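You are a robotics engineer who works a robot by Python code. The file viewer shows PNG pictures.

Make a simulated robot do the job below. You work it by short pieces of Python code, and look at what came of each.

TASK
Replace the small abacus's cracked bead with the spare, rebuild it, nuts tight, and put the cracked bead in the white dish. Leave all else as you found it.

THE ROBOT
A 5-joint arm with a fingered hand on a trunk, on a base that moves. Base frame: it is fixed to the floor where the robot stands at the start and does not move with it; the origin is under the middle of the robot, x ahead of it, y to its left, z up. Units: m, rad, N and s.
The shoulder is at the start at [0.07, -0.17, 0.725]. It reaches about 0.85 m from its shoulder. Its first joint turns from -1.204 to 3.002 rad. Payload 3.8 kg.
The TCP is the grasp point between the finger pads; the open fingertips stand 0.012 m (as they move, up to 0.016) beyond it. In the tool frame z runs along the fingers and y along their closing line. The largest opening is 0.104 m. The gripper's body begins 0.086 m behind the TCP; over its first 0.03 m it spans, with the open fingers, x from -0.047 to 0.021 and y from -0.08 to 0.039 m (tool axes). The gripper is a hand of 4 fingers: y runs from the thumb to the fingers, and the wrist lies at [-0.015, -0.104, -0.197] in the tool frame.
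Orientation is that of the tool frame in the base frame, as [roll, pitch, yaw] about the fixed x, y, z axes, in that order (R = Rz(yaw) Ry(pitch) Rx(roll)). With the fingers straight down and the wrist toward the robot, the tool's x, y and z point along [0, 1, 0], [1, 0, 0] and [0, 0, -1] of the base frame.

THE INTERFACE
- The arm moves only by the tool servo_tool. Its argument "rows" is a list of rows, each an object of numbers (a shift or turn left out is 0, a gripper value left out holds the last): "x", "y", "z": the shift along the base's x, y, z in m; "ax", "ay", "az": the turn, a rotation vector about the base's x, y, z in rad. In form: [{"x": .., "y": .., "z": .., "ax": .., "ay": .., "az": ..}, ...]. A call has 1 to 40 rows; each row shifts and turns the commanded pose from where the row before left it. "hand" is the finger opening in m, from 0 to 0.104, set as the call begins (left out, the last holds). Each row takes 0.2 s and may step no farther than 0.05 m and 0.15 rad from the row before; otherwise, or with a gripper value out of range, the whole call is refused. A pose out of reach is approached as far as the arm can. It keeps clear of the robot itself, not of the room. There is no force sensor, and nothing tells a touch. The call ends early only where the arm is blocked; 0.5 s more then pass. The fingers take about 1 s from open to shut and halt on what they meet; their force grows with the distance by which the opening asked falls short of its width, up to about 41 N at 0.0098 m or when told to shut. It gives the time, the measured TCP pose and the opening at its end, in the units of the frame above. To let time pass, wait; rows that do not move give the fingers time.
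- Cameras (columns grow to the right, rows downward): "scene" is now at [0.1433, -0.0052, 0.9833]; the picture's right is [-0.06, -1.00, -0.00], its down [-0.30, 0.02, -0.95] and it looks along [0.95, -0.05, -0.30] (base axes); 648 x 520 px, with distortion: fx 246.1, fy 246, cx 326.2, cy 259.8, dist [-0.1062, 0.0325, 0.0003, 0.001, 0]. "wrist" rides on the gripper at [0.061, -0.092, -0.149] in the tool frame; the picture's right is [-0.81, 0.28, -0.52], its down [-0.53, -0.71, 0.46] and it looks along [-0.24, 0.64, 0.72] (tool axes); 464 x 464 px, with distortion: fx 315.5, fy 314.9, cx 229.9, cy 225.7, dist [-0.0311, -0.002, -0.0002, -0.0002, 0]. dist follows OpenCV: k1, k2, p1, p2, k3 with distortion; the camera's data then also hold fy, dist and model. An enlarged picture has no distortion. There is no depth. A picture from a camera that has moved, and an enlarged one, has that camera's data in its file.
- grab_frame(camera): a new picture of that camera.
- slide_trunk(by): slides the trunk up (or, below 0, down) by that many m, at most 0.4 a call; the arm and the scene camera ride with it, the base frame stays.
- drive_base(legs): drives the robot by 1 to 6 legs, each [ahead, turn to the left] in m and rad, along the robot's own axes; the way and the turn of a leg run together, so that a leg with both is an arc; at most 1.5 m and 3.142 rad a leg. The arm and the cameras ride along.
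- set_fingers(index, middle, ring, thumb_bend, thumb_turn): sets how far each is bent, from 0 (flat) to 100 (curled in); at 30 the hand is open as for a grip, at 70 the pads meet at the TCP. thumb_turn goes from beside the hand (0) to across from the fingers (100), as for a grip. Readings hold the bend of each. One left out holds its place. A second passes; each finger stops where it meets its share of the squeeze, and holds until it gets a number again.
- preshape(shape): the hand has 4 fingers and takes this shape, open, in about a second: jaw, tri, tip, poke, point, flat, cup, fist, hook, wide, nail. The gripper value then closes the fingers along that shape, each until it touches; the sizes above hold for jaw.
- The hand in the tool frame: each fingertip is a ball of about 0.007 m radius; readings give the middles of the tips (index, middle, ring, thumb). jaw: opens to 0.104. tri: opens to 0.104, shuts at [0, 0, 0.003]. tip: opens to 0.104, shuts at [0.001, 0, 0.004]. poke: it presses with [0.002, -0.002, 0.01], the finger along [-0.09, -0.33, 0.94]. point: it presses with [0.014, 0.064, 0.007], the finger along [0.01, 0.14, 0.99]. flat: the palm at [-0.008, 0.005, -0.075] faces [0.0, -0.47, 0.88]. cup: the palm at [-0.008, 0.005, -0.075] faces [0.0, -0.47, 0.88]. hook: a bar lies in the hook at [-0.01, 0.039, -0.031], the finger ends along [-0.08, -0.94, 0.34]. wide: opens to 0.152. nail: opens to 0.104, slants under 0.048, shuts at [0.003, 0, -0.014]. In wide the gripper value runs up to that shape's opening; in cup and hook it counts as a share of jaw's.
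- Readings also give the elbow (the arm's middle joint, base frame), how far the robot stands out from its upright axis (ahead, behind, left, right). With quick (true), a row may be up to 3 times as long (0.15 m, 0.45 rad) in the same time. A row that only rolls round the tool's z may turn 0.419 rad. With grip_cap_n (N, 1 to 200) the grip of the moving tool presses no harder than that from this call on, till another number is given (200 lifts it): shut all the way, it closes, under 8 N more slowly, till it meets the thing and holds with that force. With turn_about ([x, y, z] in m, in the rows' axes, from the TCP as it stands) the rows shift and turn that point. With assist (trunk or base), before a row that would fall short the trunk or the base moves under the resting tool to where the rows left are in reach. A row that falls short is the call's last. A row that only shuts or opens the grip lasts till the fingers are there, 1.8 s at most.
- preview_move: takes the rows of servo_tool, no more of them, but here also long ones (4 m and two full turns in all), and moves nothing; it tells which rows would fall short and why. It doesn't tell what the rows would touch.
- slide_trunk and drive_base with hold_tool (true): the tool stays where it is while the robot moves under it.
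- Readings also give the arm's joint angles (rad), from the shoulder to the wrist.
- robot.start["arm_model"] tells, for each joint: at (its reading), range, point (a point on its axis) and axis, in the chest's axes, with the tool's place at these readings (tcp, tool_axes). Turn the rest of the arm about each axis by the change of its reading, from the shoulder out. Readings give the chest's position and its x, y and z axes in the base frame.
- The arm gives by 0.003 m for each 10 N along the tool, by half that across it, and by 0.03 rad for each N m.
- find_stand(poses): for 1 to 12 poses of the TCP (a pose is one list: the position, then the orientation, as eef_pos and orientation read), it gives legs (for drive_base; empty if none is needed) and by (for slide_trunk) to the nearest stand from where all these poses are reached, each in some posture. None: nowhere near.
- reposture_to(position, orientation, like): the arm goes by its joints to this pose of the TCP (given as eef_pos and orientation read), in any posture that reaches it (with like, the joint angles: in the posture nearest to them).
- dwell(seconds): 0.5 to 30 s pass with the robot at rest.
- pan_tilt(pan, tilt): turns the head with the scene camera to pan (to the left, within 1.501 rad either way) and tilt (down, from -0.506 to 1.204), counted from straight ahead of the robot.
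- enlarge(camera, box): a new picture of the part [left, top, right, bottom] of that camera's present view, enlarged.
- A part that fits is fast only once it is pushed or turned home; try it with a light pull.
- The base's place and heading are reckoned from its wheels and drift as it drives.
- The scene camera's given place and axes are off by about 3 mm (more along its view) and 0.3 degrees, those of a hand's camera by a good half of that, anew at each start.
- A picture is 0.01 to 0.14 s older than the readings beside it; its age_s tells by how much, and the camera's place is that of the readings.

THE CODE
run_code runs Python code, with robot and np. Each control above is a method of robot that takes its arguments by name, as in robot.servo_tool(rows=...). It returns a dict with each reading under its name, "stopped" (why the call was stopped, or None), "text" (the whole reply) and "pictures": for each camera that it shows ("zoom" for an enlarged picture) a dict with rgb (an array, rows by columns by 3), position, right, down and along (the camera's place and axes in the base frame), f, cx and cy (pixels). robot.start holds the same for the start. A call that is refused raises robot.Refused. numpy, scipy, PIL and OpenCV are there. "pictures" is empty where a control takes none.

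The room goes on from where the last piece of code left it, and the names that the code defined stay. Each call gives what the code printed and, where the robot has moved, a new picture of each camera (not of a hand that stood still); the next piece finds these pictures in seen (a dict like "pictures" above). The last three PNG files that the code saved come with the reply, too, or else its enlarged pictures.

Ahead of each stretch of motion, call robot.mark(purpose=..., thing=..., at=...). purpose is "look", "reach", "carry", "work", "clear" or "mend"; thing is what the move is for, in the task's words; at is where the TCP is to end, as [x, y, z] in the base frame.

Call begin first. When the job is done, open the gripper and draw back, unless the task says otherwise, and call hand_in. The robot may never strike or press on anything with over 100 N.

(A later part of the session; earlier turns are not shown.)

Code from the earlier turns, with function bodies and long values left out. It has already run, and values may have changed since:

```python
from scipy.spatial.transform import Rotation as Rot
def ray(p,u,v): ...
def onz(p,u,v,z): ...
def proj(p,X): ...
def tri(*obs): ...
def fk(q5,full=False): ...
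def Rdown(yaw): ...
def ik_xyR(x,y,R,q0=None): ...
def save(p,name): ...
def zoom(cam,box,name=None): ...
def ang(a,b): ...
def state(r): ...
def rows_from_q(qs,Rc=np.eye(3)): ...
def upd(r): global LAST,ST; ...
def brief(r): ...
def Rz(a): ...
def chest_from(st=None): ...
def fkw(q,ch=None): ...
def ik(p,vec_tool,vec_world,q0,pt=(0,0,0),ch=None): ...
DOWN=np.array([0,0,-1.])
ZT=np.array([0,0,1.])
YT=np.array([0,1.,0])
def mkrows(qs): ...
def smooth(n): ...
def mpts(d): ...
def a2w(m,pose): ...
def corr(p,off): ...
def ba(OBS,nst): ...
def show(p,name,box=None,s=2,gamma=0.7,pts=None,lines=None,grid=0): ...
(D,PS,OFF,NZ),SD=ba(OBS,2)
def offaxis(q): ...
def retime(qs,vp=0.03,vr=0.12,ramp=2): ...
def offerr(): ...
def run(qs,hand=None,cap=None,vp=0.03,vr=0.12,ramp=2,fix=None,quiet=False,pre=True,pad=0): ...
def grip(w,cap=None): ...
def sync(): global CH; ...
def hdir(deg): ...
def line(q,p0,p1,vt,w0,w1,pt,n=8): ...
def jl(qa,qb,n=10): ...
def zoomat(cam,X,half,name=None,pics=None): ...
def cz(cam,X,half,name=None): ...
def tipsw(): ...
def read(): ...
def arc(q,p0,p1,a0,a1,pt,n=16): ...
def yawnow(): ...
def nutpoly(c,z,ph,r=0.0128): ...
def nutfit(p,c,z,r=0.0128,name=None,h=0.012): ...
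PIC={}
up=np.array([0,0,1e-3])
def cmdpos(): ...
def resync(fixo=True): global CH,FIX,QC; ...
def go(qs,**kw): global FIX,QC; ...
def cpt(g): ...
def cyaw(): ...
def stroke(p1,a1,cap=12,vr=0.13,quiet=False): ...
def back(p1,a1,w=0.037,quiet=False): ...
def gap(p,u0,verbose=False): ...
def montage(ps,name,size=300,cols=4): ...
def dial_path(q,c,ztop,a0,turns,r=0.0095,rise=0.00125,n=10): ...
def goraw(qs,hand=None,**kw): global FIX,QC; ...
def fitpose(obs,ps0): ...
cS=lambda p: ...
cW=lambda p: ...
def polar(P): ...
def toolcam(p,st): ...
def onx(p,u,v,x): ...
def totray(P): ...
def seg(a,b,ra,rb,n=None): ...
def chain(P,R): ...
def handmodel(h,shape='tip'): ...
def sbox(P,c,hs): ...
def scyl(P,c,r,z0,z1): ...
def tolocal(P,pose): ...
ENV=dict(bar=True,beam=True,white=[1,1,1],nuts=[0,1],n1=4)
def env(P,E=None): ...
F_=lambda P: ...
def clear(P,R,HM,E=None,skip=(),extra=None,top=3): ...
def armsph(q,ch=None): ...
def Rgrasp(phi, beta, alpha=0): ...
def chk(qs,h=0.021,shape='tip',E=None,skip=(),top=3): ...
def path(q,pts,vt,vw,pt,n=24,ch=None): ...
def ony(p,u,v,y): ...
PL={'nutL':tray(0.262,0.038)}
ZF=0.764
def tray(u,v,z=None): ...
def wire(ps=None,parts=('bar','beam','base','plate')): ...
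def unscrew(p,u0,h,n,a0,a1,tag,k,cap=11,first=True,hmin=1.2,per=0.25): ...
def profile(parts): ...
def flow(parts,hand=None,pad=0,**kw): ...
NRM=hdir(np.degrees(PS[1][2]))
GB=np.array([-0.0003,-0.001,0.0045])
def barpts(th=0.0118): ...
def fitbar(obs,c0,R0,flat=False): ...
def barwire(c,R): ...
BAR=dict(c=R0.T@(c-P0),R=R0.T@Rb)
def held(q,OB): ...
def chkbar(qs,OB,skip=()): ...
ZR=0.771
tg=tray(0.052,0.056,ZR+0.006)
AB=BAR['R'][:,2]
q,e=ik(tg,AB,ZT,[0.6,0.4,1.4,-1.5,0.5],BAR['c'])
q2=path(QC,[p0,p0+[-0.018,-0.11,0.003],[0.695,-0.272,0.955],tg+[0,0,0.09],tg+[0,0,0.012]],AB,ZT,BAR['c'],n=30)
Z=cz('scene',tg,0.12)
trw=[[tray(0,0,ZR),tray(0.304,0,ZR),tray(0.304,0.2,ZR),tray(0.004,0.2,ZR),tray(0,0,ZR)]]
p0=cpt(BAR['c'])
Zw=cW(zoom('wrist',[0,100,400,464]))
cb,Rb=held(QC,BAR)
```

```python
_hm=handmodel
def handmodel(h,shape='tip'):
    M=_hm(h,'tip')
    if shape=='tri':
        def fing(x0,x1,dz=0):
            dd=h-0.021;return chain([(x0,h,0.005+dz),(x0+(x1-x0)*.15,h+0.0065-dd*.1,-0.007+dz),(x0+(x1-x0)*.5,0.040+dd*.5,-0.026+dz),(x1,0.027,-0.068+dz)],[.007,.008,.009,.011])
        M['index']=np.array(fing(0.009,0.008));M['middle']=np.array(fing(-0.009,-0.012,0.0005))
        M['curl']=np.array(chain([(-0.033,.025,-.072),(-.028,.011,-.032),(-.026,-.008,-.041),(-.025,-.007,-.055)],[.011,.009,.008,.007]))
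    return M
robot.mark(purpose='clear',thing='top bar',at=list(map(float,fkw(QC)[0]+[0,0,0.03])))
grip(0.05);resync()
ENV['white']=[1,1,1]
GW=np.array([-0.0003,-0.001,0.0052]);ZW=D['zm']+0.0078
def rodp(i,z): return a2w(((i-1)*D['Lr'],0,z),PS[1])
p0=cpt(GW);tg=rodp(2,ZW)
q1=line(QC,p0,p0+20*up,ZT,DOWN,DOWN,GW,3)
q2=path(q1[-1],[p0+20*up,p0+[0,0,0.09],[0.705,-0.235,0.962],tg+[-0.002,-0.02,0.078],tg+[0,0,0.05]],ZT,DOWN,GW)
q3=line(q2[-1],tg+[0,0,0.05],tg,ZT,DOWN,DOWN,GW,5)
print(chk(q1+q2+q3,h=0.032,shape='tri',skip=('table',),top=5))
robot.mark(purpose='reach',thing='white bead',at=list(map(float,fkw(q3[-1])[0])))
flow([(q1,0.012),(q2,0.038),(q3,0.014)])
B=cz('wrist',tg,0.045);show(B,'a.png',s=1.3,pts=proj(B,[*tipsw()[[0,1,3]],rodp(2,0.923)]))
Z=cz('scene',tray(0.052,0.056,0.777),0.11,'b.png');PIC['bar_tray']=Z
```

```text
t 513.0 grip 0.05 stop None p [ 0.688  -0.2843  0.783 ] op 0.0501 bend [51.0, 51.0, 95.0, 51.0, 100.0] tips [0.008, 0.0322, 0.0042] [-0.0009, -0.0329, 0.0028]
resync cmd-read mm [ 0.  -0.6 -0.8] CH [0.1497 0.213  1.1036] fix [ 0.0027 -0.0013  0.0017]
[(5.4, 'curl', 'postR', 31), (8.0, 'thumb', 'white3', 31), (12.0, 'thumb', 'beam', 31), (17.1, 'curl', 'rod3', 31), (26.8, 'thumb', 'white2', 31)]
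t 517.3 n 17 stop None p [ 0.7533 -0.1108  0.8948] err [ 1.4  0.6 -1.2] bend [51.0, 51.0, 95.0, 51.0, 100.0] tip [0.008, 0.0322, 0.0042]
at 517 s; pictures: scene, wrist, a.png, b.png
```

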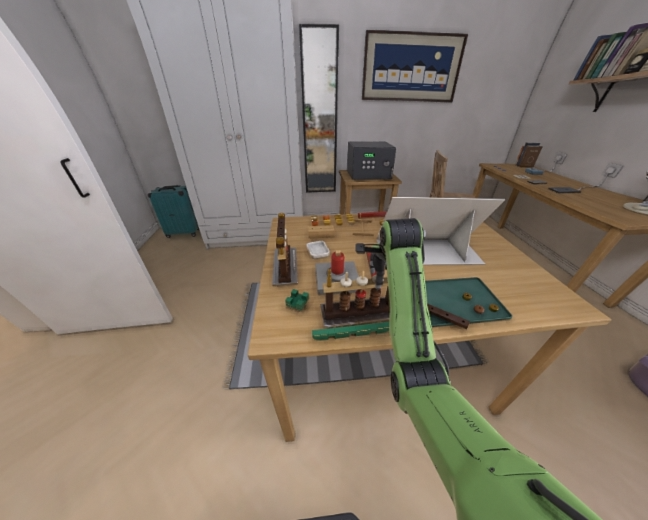

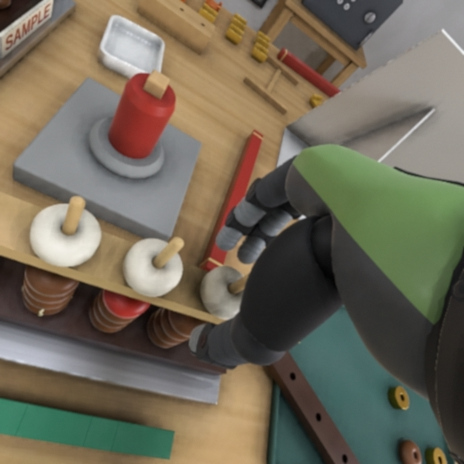

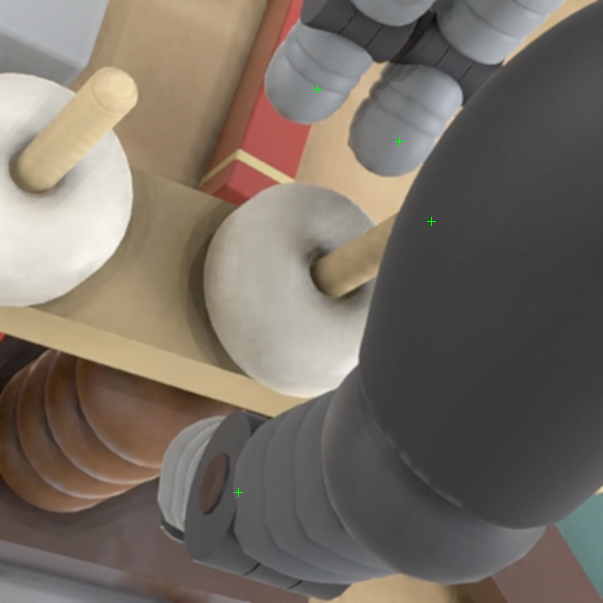

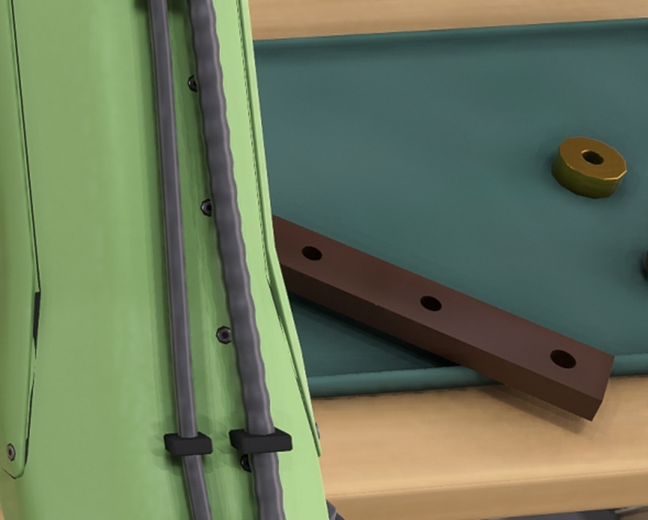

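```python
robot.mark(purpose='carry',thing='white bead',at=list(map(float,fkw(QC)[0]+[0,0,0.055])))
grip(0,cap=6);print(LAST['fingertips'])
p0=cpt(GW)
flow([(line(QC,p0,p0+55*up,ZT,DOWN,DOWN,GW,6),0.01)])
B=cz('wrist',cpt(GW),0.045);show(B,'a.png',s=1.3,pts=proj(B,[*tipsw()[[0,1,3]],rodp(2,0.923)]));PIC['w3']=(B,dict(ST))
A=cz('scene',cpt(GW)-20*up,0.05);show(A,'b.png',s=1.2)
```

```text
t 518.8 grip 0 stop None p [ 0.7533 -0.1109  0.8951] op 0.0248 bend [63.0, 59.0, 95.0, 59.0, 100.0] tips [0.0078, 0.0165, 0.0044] [0.0, -0.0233, 0.0031]
[[0.0078, 0.0165, 0.0044], [-0.0094, 0.0216, 0.0044], [-0.0246, -0.0076, -0.0548], [0.0, -0.0233, 0.0031]]
t 520.9 n 6 stop None p [ 0.7517 -0.1116  0.9515] err [-0.2 -0.2  0.5] bend [64.0, 60.0, 100.0, 60.0, 100.0] tip [0.008, 0.0156, 0.0034]
at 521 s; pictures: scene, wrist, a.png, b.png
```

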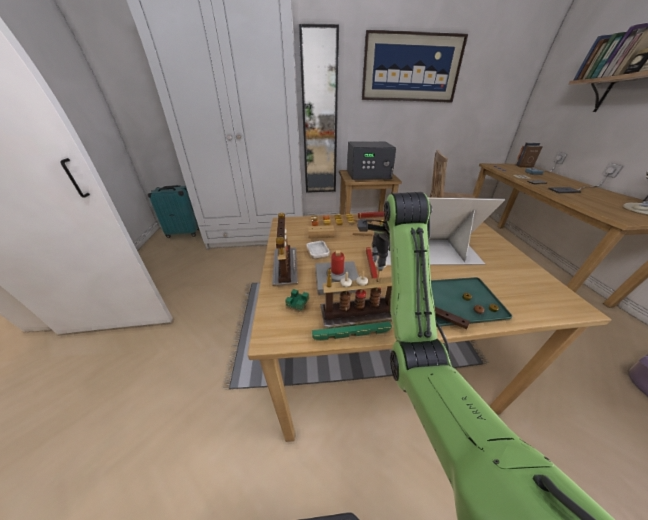

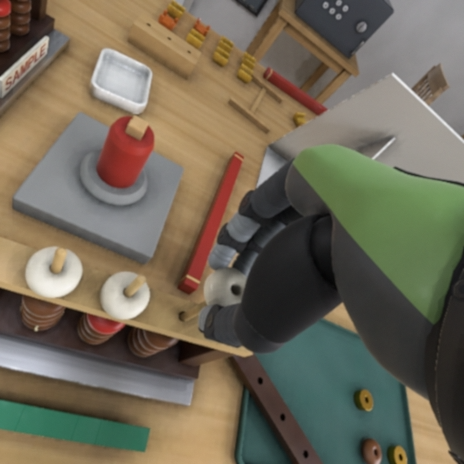

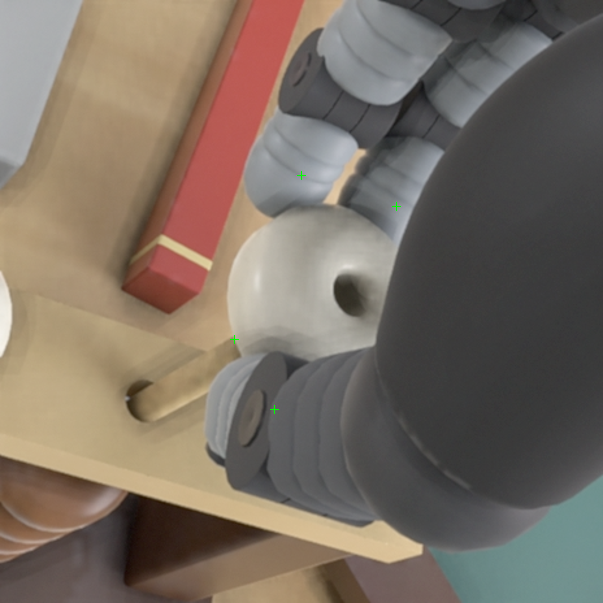

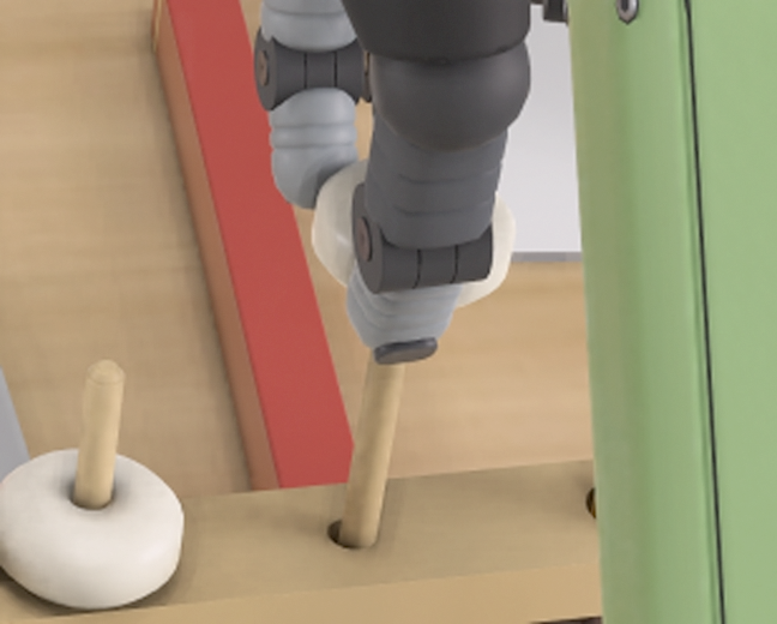

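```python
def to_tray(u,v,name,G_=None,z=0.0068,w=0.046,shape='tri'):
    G_=GW if G_ is None else G_
    p0=cpt(G_);tg=tray(u,v,ZF+z);rs=a2w((D['Ls'],0,0.965),PS[1]);mid=np.r_[(tg[:2]*0.75+rs[:2]*0.25),0.93]
    pts=[p0]+([rs] if np.linalg.norm(rs-p0)>0.03 else [])+[mid,tg+[0,0,0.06],tg+[0,0,0.012]]
    q2=path(QC,pts,ZT,DOWN,G_,n=30);q3=line(q2[-1],tg+[0,0,0.012],tg,ZT,DOWN,DOWN,G_,3)
    c=chk(q2+q3,shape=shape,skip=('table',));print(c);assert c[0][0]>5
    robot.mark(purpose='carry',thing=name,at=list(map(float,fkw(q3[-1])[0])))
    flow([(q2,0.036),(q3,0.005)]);return tg
ENV['white']=[1,1,0]
PL['w3']=to_tray(0.148,0.08,'white bead')
B=cz('wrist',cpt(GW),0.05,'b.png')
Z7=cS(zoom('scene',[318,262,402,329]));show(Z7,'a.png',s=1.5,pts=proj(Z7,[rodp(i,0.923) for i in range(3)]+[a2w((s*D['Ls'],0,0.9415),PS[1]) for s in (-1,1)]),lines=[proj(Z7,wire()[2])],grid=50)
```

```text
[(17.5, 'middle', 'postR', 1), (27.0, 'thumb', 'rod3', 0), (53.5, 'thumb', 'rod2', 0)]
t 524.8 n 17 stop None p [ 0.694  -0.3845  0.7757] err [ 1.1 -0.8 -0.3] bend [64.0, 61.0, 100.0, 60.0, 100.0] tip [0.009, 0.0154, 0.0037]
at 525 s; pictures: scene, wrist, b.png, a.png
```

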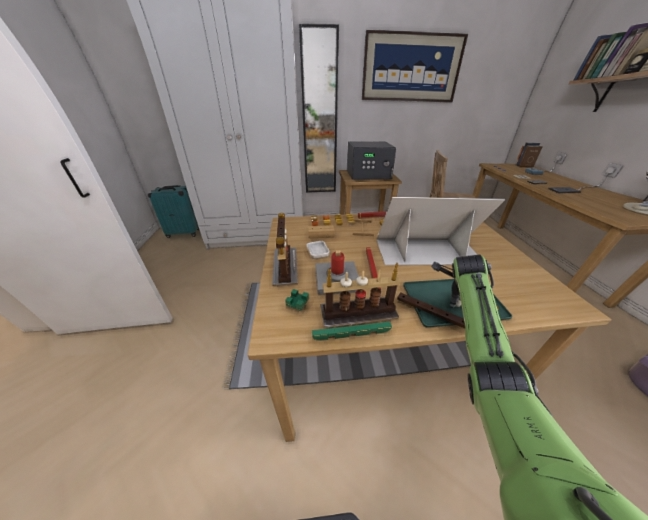

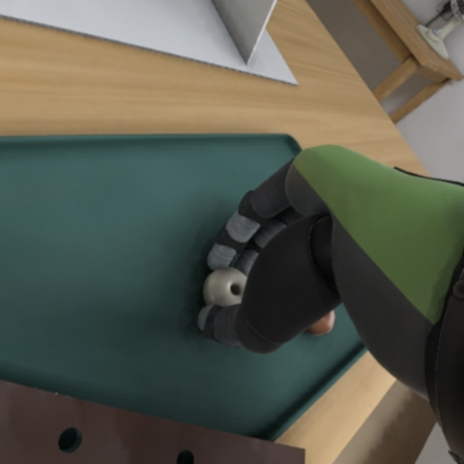

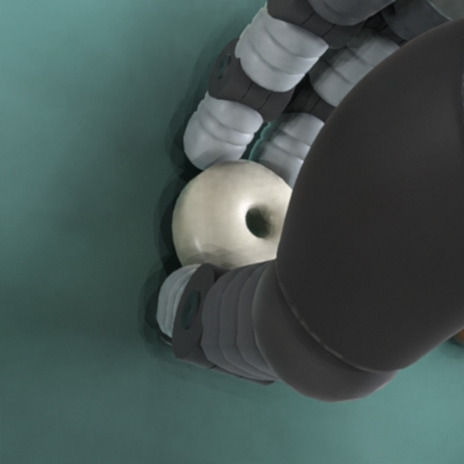

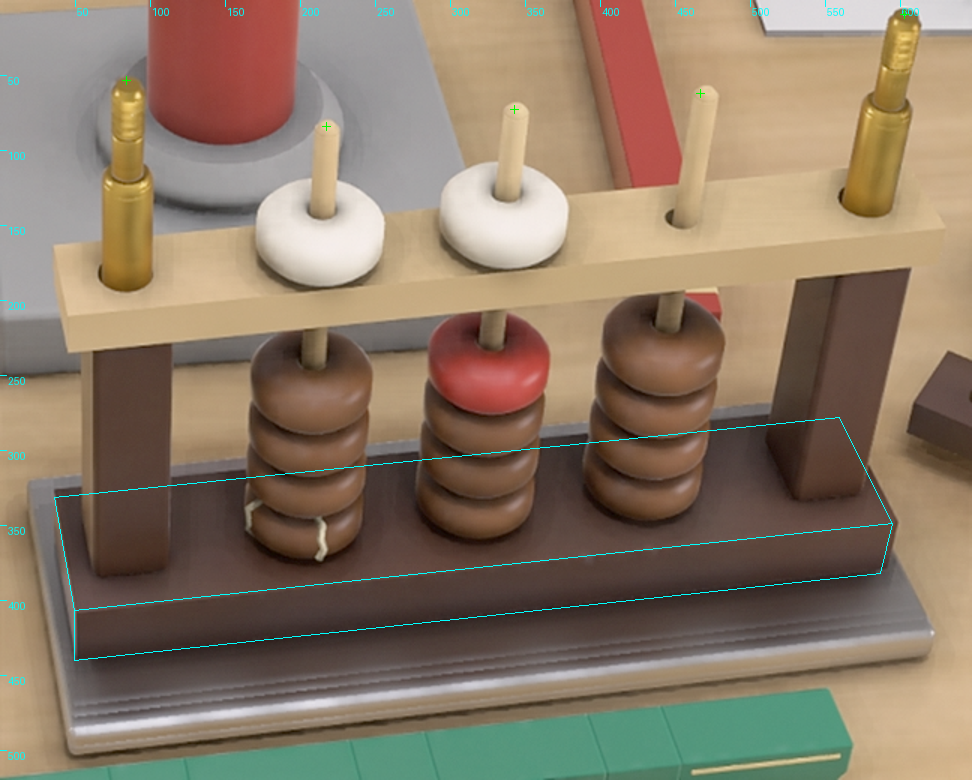

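```python
def from_tray_to(tg,name,w=0.047,hover=0.05):
    p0=cpt(GW);rs=a2w((D['Ls'],0,0.968),PS[1]);mid=np.r_[(p0[:2]*0.75+rs[:2]*0.25),0.93]
    q1=line(QC,p0,p0+20*up,ZT,DOWN,DOWN,GW,3)
    q2=path(q1[-1],[p0+20*up,p0+[0,0,0.07],mid,rs,np.r_[tg[:2]*0.85+rs[:2]*0.15,0.962],np.r_[tg[:2],tg[2]+hover]],ZT,DOWN,GW,n=36)
    q3=line(q2[-1],tg+[0,0,hover],tg,ZT,DOWN,DOWN,GW,5)
    c=chk(q1+q2+q3,h=0.031,shape='tri',skip=('table',),top=4);print(c);assert c[0][0]>3
    robot.mark(purpose='reach',thing=name,at=list(map(float,fkw(q3[-1])[0])))
    flow([(q1,0.012),(q2,0.038),(q3,0.014)],hand=w)
robot.mark(purpose='clear',thing='white bead',at=list(map(float,fkw(QC)[0]+[0,0,0.02])))
grip(0.047);resync()
off=a2w((0.0012,0,0),[0,0,PS[1][2]])
tg=rodp(1,ZW)+off
from_tray_to(tg,'white bead')
robot.mark(purpose='carry',thing='white bead',at=list(map(float,fkw(QC)[0]+[0,0,0.055])))
B=cz('wrist',tg,0.045);show(B,'a.png',s=1.3,pts=proj(B,[*tipsw()[[0,1,3]],rodp(1,0.923)]))
grip(0,cap=6);print(LAST['fingertips'])
assert 0.02<LAST['opening']<0.034
p0=cpt(GW)
flow([(line(QC,p0,p0+55*up,ZT,DOWN,DOWN,GW,6),0.01)])
B=cz('wrist',cpt(GW),0.045);show(B,'b.png',s=1.3);PIC['w2']=(B,dict(ST))
```

```text
t 526.2 grip 0.047 stop None p [ 0.6939 -0.3847  0.7755] op 0.0467 bend [52.0, 53.0, 95.0, 52.0, 100.0] tips [0.0089, 0.0305, 0.0032] [-0.0004, -0.0314, 0.003]
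resync cmd-read mm [-0.7  1.1  0.4] CH [0.1499 0.2148 1.104 ] fix None
[(6.9, 'thumb', 'white2', 43), (7.6, 'curl', 'rod3', 43), (11.6, 'thumb', 'beam', 43), (18.3, 'curl', 'rod2', 43)]
t 530.7 n 20 stop None p [ 0.7587 -0.0665  0.8969] err [0.1 0.8 0.9] bend [52.0, 52.0, 95.0, 52.0, 100.0] tip [0.0089, 0.0305, 0.0032]
t 532.2 grip 0 stop None p [ 0.7589 -0.0665  0.8967] op 0.0236 bend [63.0, 60.0, 95.0, 59.0, 100.0] tips [0.0091, 0.016, 0.0044] [0.0004, -0.024, 0.0026]
[[0.0091, 0.016, 0.0044], [-0.0077, 0.02, 0.0043], [-0.0252, -0.0073, -0.0562], [0.0004, -0.024, 0.0026]]
t 534.2 n 6 stop None p [ 0.7589 -0.0673  0.9516] err [ 0.3 -0.1  0.6] bend [64.0, 61.0, 100.0, 59.0, 100.0] tip [0.0092, 0.014, 0.0035]
at 534 s; pictures: scene, wrist, a.png, b.png
```

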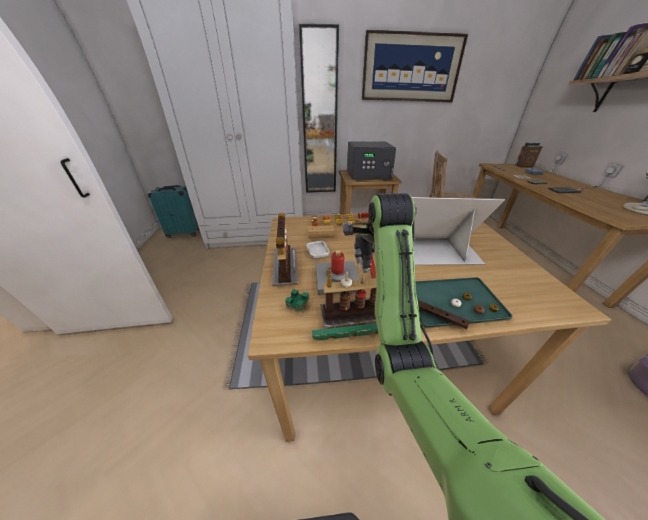

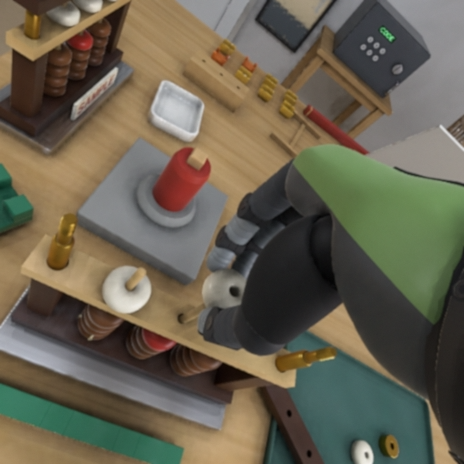

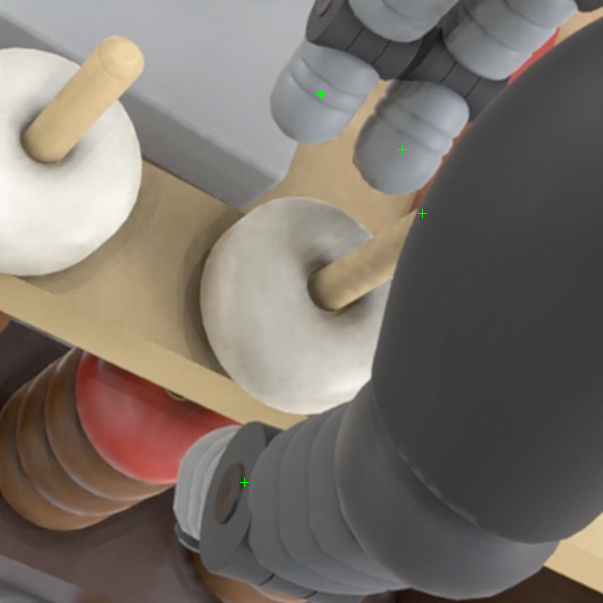

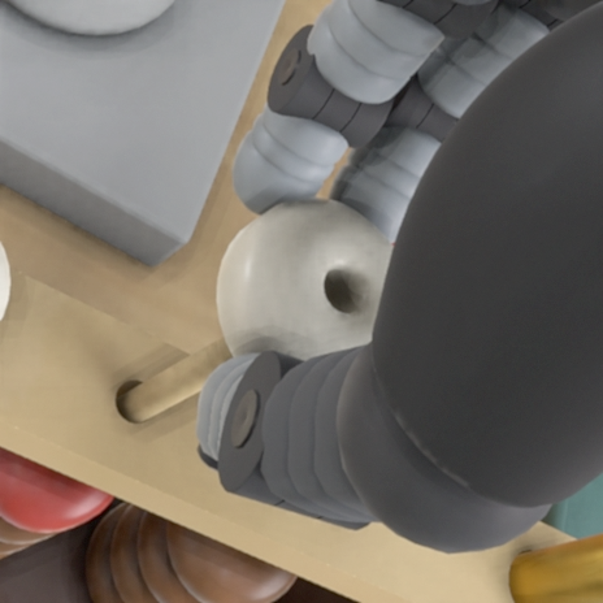

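```python
ENV['white']=[1,0,0]
PL['w2']=to_tray(0.119,0.112,'white bead')
robot.mark(purpose='clear',thing='white bead',at=list(map(float,fkw(QC)[0]+[0,0,0.02])))
grip(0.047);resync()
tg=rodp(0,ZW)+off*1.5
from_tray_to(tg,'white bead')
robot.mark(purpose='carry',thing='white bead',at=list(map(float,fkw(QC)[0]+[0,0,0.055])))
B=cz('wrist',tg,0.045);show(B,'a.png',s=1.3,pts=proj(B,[*tipsw()[[0,1,3]],rodp(0,0.923)]))
grip(0,cap=6);print(LAST['fingertips'])
assert 0.02<LAST['opening']<0.034
p0=cpt(GW)
flow([(line(QC,p0,p0+55*up,ZT,DOWN,DOWN,GW,6),0.01)])
B=cz('wrist',cpt(GW),0.045);show(B,'b.png',s=1.3);PIC['w1']=(B,dict(ST))
```

```text
[(19.9, 'middle', 'postR', 5), (27.1, 'thumb', 'rod2', 0), (29.1, 'middle', 'rod3', 1)]
t 537.9 n 17 stop None p [ 0.7291 -0.3611  0.7764] err [-0.8  0.1  0.4] bend [65.0, 61.0, 100.0, 60.0, 100.0] tip [0.0092, 0.014, 0.0035]
t 539.3 grip 0.047 stop None p [ 0.7291 -0.3608  0.7763] op 0.0467 bend [52.0, 52.0, 95.0, 53.0, 100.0] tips [0.0089, 0.0297, 0.0036] [-0.0005, -0.0315, 0.0037]
resync cmd-read mm [ 0.8 -0.4 -0.2] CH [0.15   0.2145 1.1032] fix None
[(7.2, 'thumb', 'white1', 43), (9.2, 'curl', 'rod2', 43), (11.6, 'thumb', 'beam', 43), (18.8, 'curl', 'rod1', 43)]
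t 543.7 n 20 stop None p [ 0.7663 -0.021   0.8958] err [ 1.   1.5 -0.2] bend [52.0, 52.0, 95.0, 53.0, 100.0] tip [0.0089, 0.0297, 0.0036]
t 545.4 grip 0 stop None p [ 0.7662 -0.0212  0.8961] op 0.0256 bend [61.0, 60.0, 98.0, 60.0, 100.0] tips [0.0087, 0.0188, 0.0043] [-0.0004, -0.0208, 0.0028]
[[0.0087, 0.0188, 0.0043], [-0.0084, 0.0203, 0.0041], [-0.0246, -0.0071, -0.0599], [-0.0004, -0.0208, 0.0028]]
t 547.0 n 6 stop None p [ 0.7639 -0.0236  0.9516] err [-1.4 -1.1  0.6] bend [61.0, 60.0, 100.0, 60.0, 100.0] tip [0.0092, 0.0179, 0.0039]
at 547 s; pictures: scene, wrist, a.png, b.png
```

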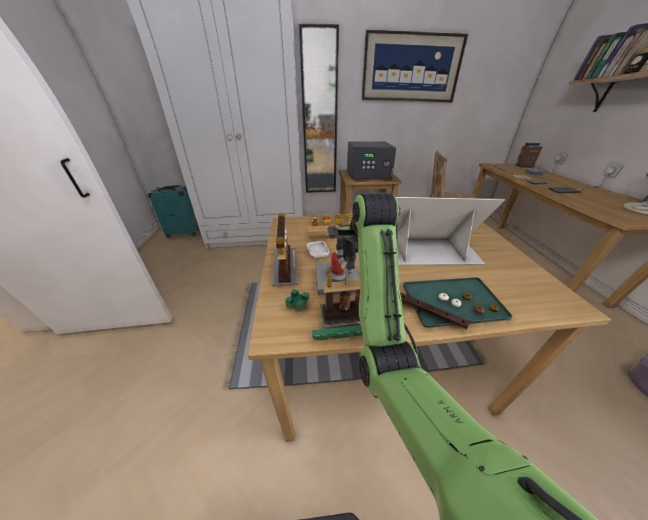

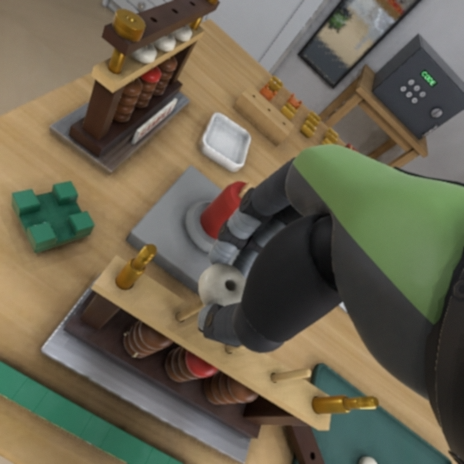

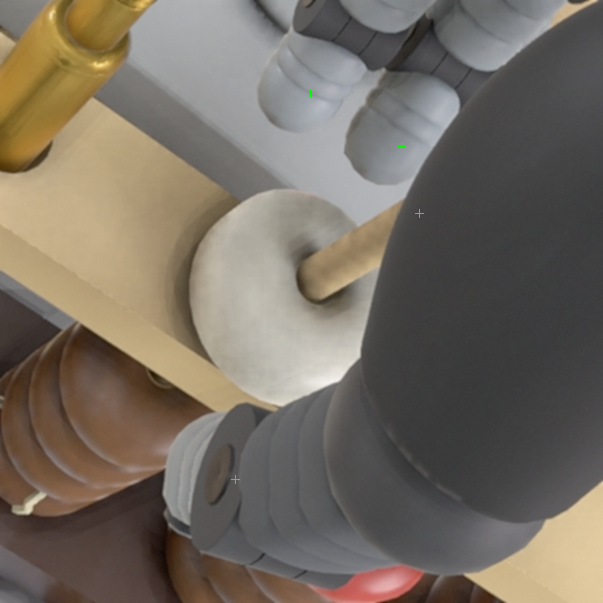

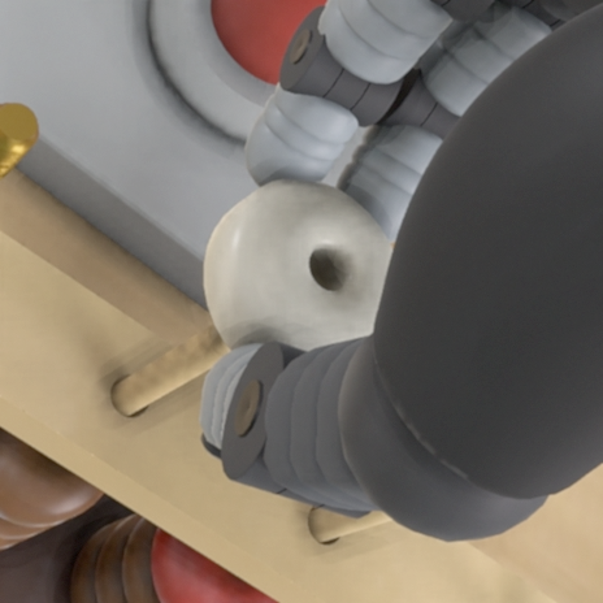

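```python
ENV['white']=[0,0,0]
PL['w1']=to_tray(0.088,0.142,'white bead')
robot.mark(purpose='clear',thing='white bead',at=list(map(float,fkw(QC)[0]+[0,0,0.02])))
grip(0.047);resync()
Z=cz('scene',tray(0.13,0.07,0.77),0.11);PIC['tray3']=Z
cM=a2w((0.0003,0,D['zm']-0.0058),PS[1])
p0=cpt(GB);rs=a2w((D['Ls'],0,0.968),PS[1]);mid=np.r_[(p0[:2]*0.75+rs[:2]*0.25),0.93]
q1=line(QC,p0,p0+20*up,ZT,DOWN,DOWN,GB,3)
q2=path(q1[-1],[p0+20*up,p0+[0,0,0.07],mid,rs,np.r_[cM[:2]*0.85+rs[:2]*0.15,0.962],cM+[0,0,0.062]],YT,NRM,GB,n=36)
q3=line(q2[-1],cM+[0,0,0.062],cM,YT,NRM,NRM,GB,5)
c=chk(q1+q2+q3,h=0.03,shape='tri',skip=('table',),top=4);print(c);assert c[0][0]>3
robot.mark(purpose='reach',thing='beam',at=list(map(float,fkw(q3[-1])[0])))
flow([(q1,0.012),(q2,0.038),(q3,0.014)],hand=0.044)
robot.mark(purpose='carry',thing='beam',at=list(map(float,fkw(QC)[0]+[0,0,0.085])))
grip(0,cap=14);print(LAST['fingertips'])
flow([(line(QC,cM,cM+15*up,YT,NRM,NRM,GB,3),0.004)])
Z=cS(zoom('scene',[312,245,412,330]));show(Z,'b.png',s=1.5,lines=[proj(Z,[np.array(a)+15*up for a in wire()[1]]),proj(Z,wire()[2])])
Zw=cW(zoom('wrist',[10,130,380,420]));show(Zw,'a.png',s=2,lines=[proj(Zw,[np.array(a)+15*up for a in wire()[1]])])
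```

```text
[(19.8, 'middle', 'postR', 7), (25.8, 'index', 'rod1', 0), (27.9, 'middle', 'rod2', 1)]
t 551.0 n 18 stop None p [ 0.7652 -0.3361  0.7764] err [-0.2  0.3  0.4] bend [62.0, 60.0, 100.0, 60.0, 100.0] tip [0.0092, 0.0179, 0.0039]
t 552.3 grip 0.047 stop None p [ 0.7652 -0.3361  0.7766] op 0.0457 bend [52.0, 52.0, 96.0, 52.0, 100.0] tips [0.0082, 0.0304, 0.0045] [0.0002, -0.0318, 0.003]
resync cmd-read mm [-0.  -0.5 -0.5] CH [0.1501 0.215  1.1032] fix [-0.0023  0.0017 -0.0019]
[(8.9, 'thumb', 'beam', 43), (9.0, 'curl', 'rod3', 43), (13.6, 'curl', 'rod2', 43), (24.2, 'thumb', 'stack2', 43)]
t 556.7 n 20 stop None p [ 0.7576 -0.0667  0.8818] err [-1.1 -0.6  0.2] bend [53.0, 53.0, 95.0, 54.0, 100.0] tip [0.0092, 0.0284, 0.0049]
t 558.4 grip 0 stop None p [ 0.7574 -0.0669  0.8815] op 0.021 bend [62.0, 62.0, 99.0, 62.0, 100.0] tips [0.0093, 0.0171, 0.005] [-0.0005, -0.0179, 0.0034]
[[0.0093, 0.0171, 0.005], [-0.0083, 0.017, 0.0038], [-0.0244, -0.0071, -0.0609], [-0.0005, -0.0179, 0.0034]]
t 559.5 n 4 stop None p [ 0.7592 -0.0657  0.8937] err [ 0.5  0.4 -2.9] bend [62.0, 63.0, 100.0, 62.0, 100.0] tip [0.0093, 0.0171, 0.005]
at 559 s; pictures: scene, wrist, b.png, a.png
```

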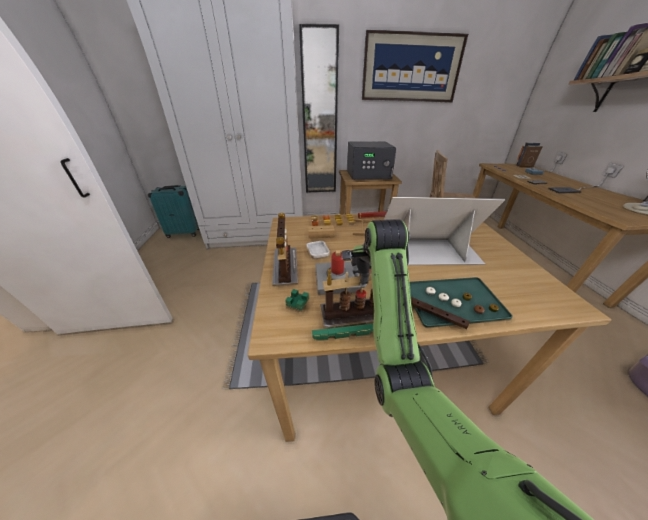

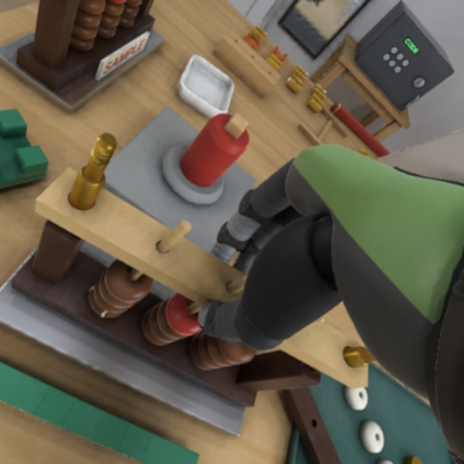

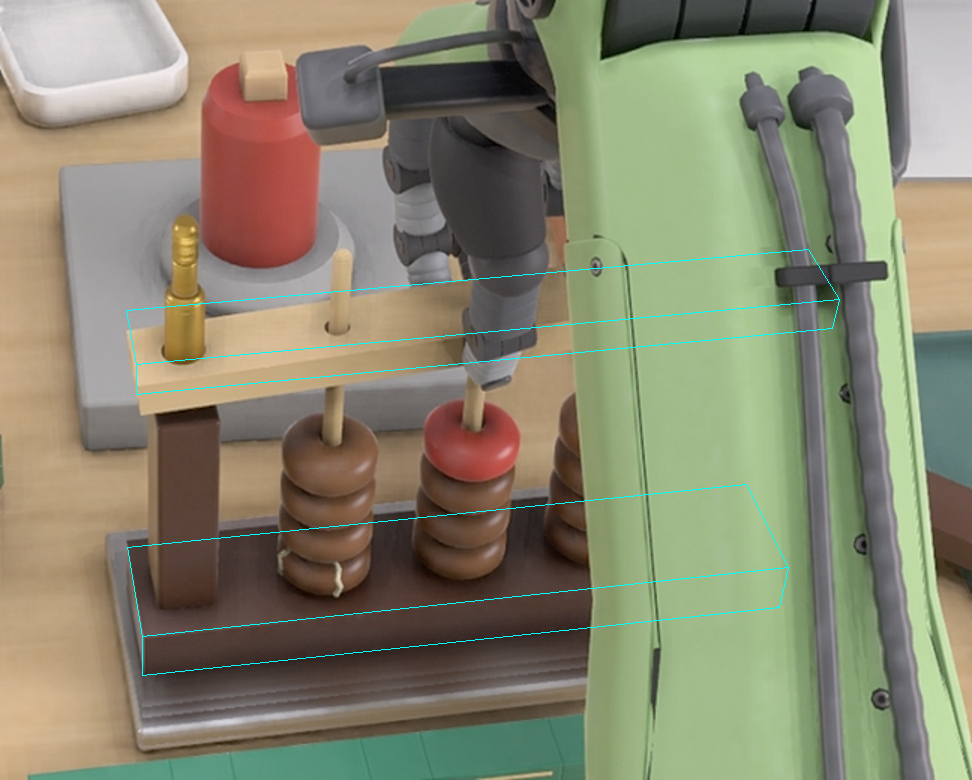

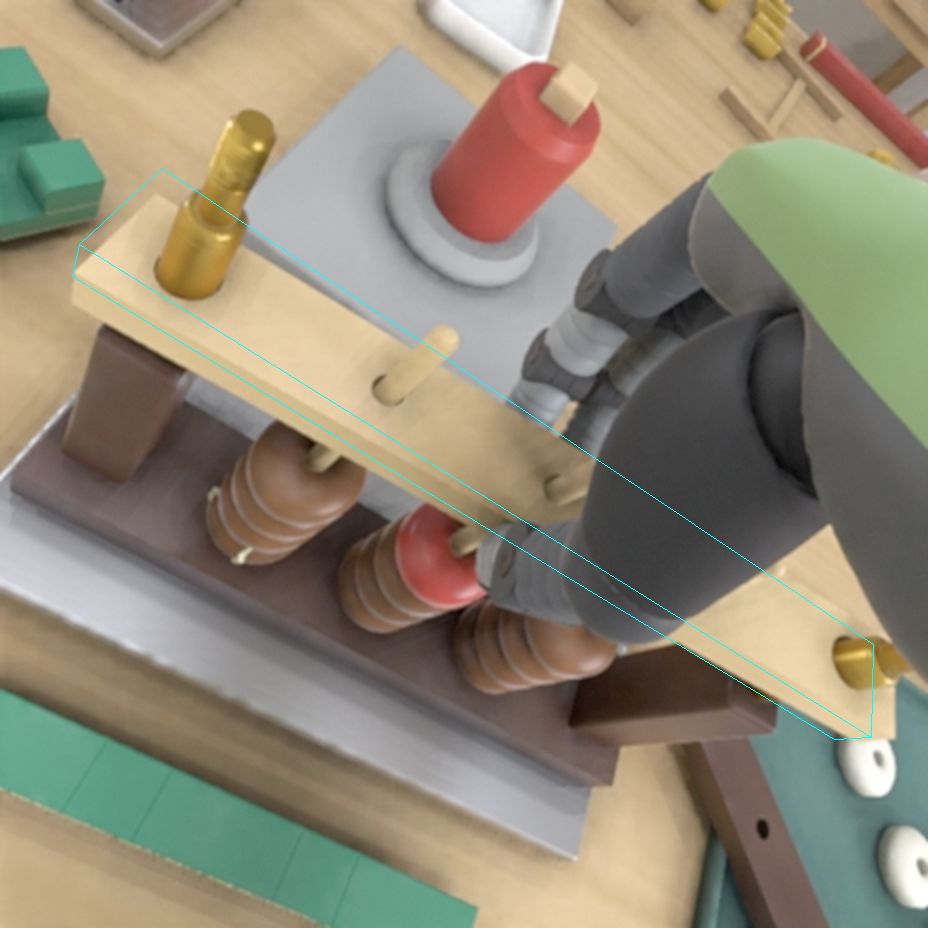

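```python
flow([(line(QC,cM+15*up,cM+27*up,YT,NRM,NRM,GB,3),0.003)])
Z=cS(zoom('scene',[312,245,412,330]));show(Z,'b.png',s=1.5,lines=[proj(Z,[np.array(a)+27*up for a in wire()[1]]),proj(Z,wire()[2])])
Zw=cW(zoom('wrist',[10,130,380,420]));show(Zw,'a.png',s=2,lines=[proj(Zw,[np.array(a)+27*up for a in wire()[1]])])
```

```text
t 560.9 n 5 stop None p [ 0.759  -0.0649  0.9098] err [0.3 1.2 1.2] bend [71.0, 71.0, 100.0, 65.0, 100.0] tip [0.0085, 0.008, 0.0016]
at 561 s; pictures: scene, wrist, b.png, a.png
```

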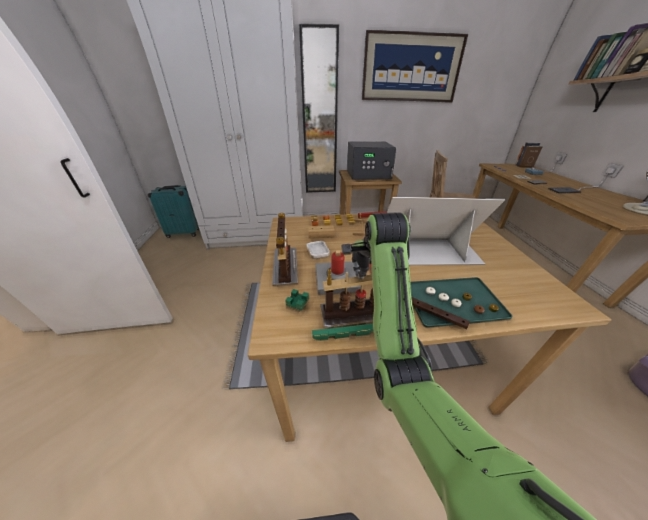

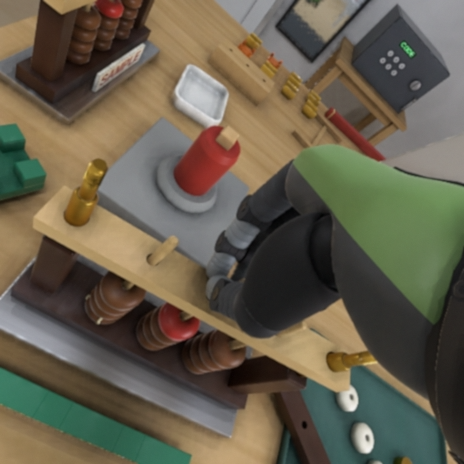

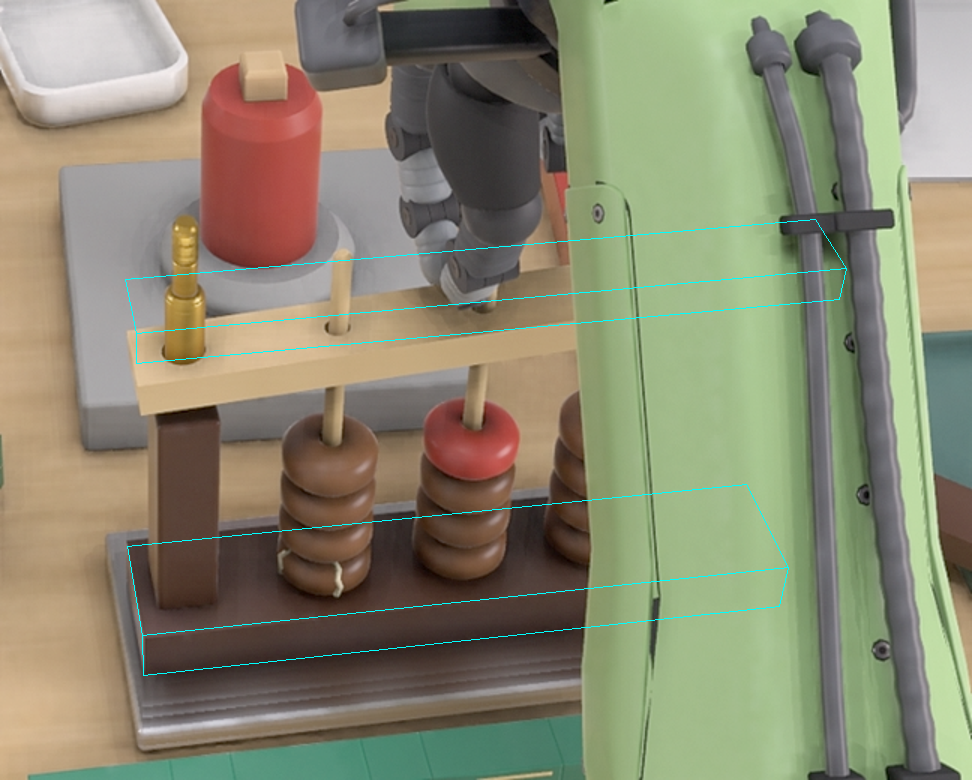

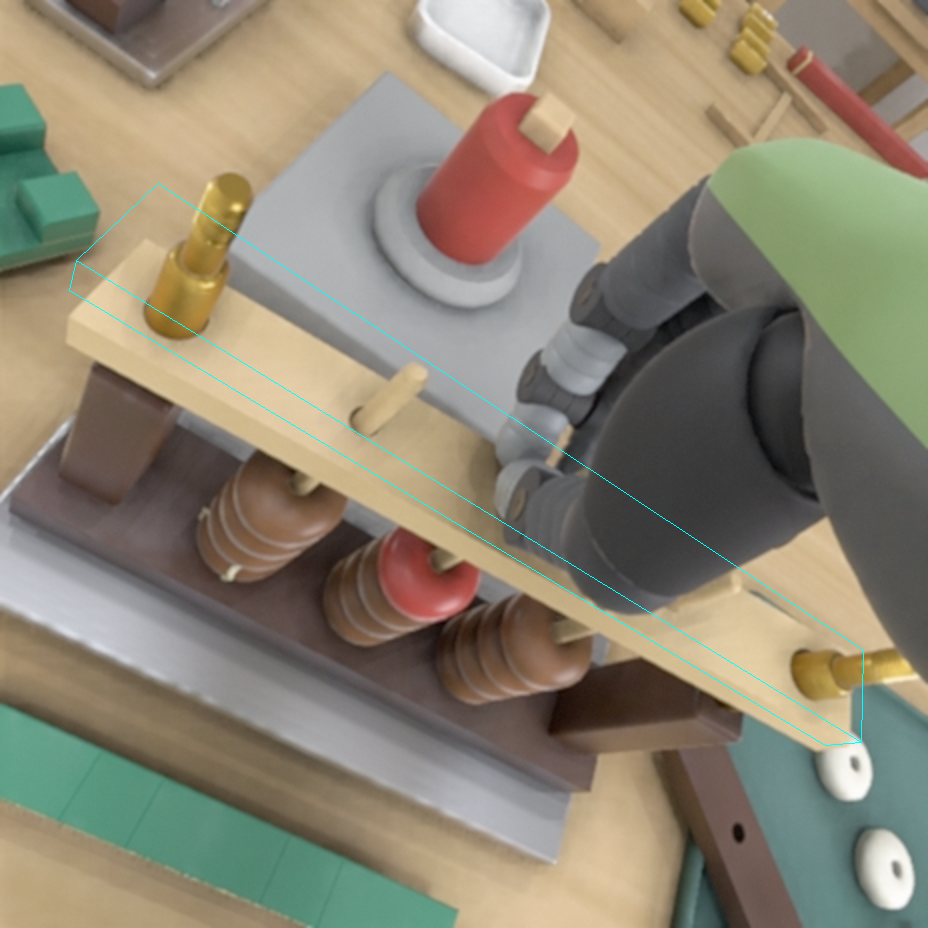

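```python
robot.mark(purpose='mend',thing='beam',at=list(map(float,fkw(QC)[0])))
grip(0.046)
Z=cS(zoom('scene',[312,245,412,330]));show(Z,'b.png',s=1.5,lines=[proj(Z,wire()[2])],pts=proj(Z,[rodp(i,0.923) for i in range(3)]))
Zw=cW(zoom('wrist',[10,130,380,420]));show(Zw,'a.png',s=2)
print(np.degrees(np.arcsin(fkw(QC)[1][2,0])),Rot.from_matrix(BAR['R']).as_euler('xyz',degrees=True))
```

```text
t 562.1 grip 0.046 stop None p [ 0.758  -0.0652  0.9084] op 0.0452 bend [52.0, 52.0, 95.0, 53.0, 100.0] tips [0.0087, 0.0303, 0.004] [0.0003, -0.0305, 0.003]
-2.2822255142601917 [179.2501   0.309   90.235 ]
at 562 s; pictures: scene, wrist, b.png, a.png
```

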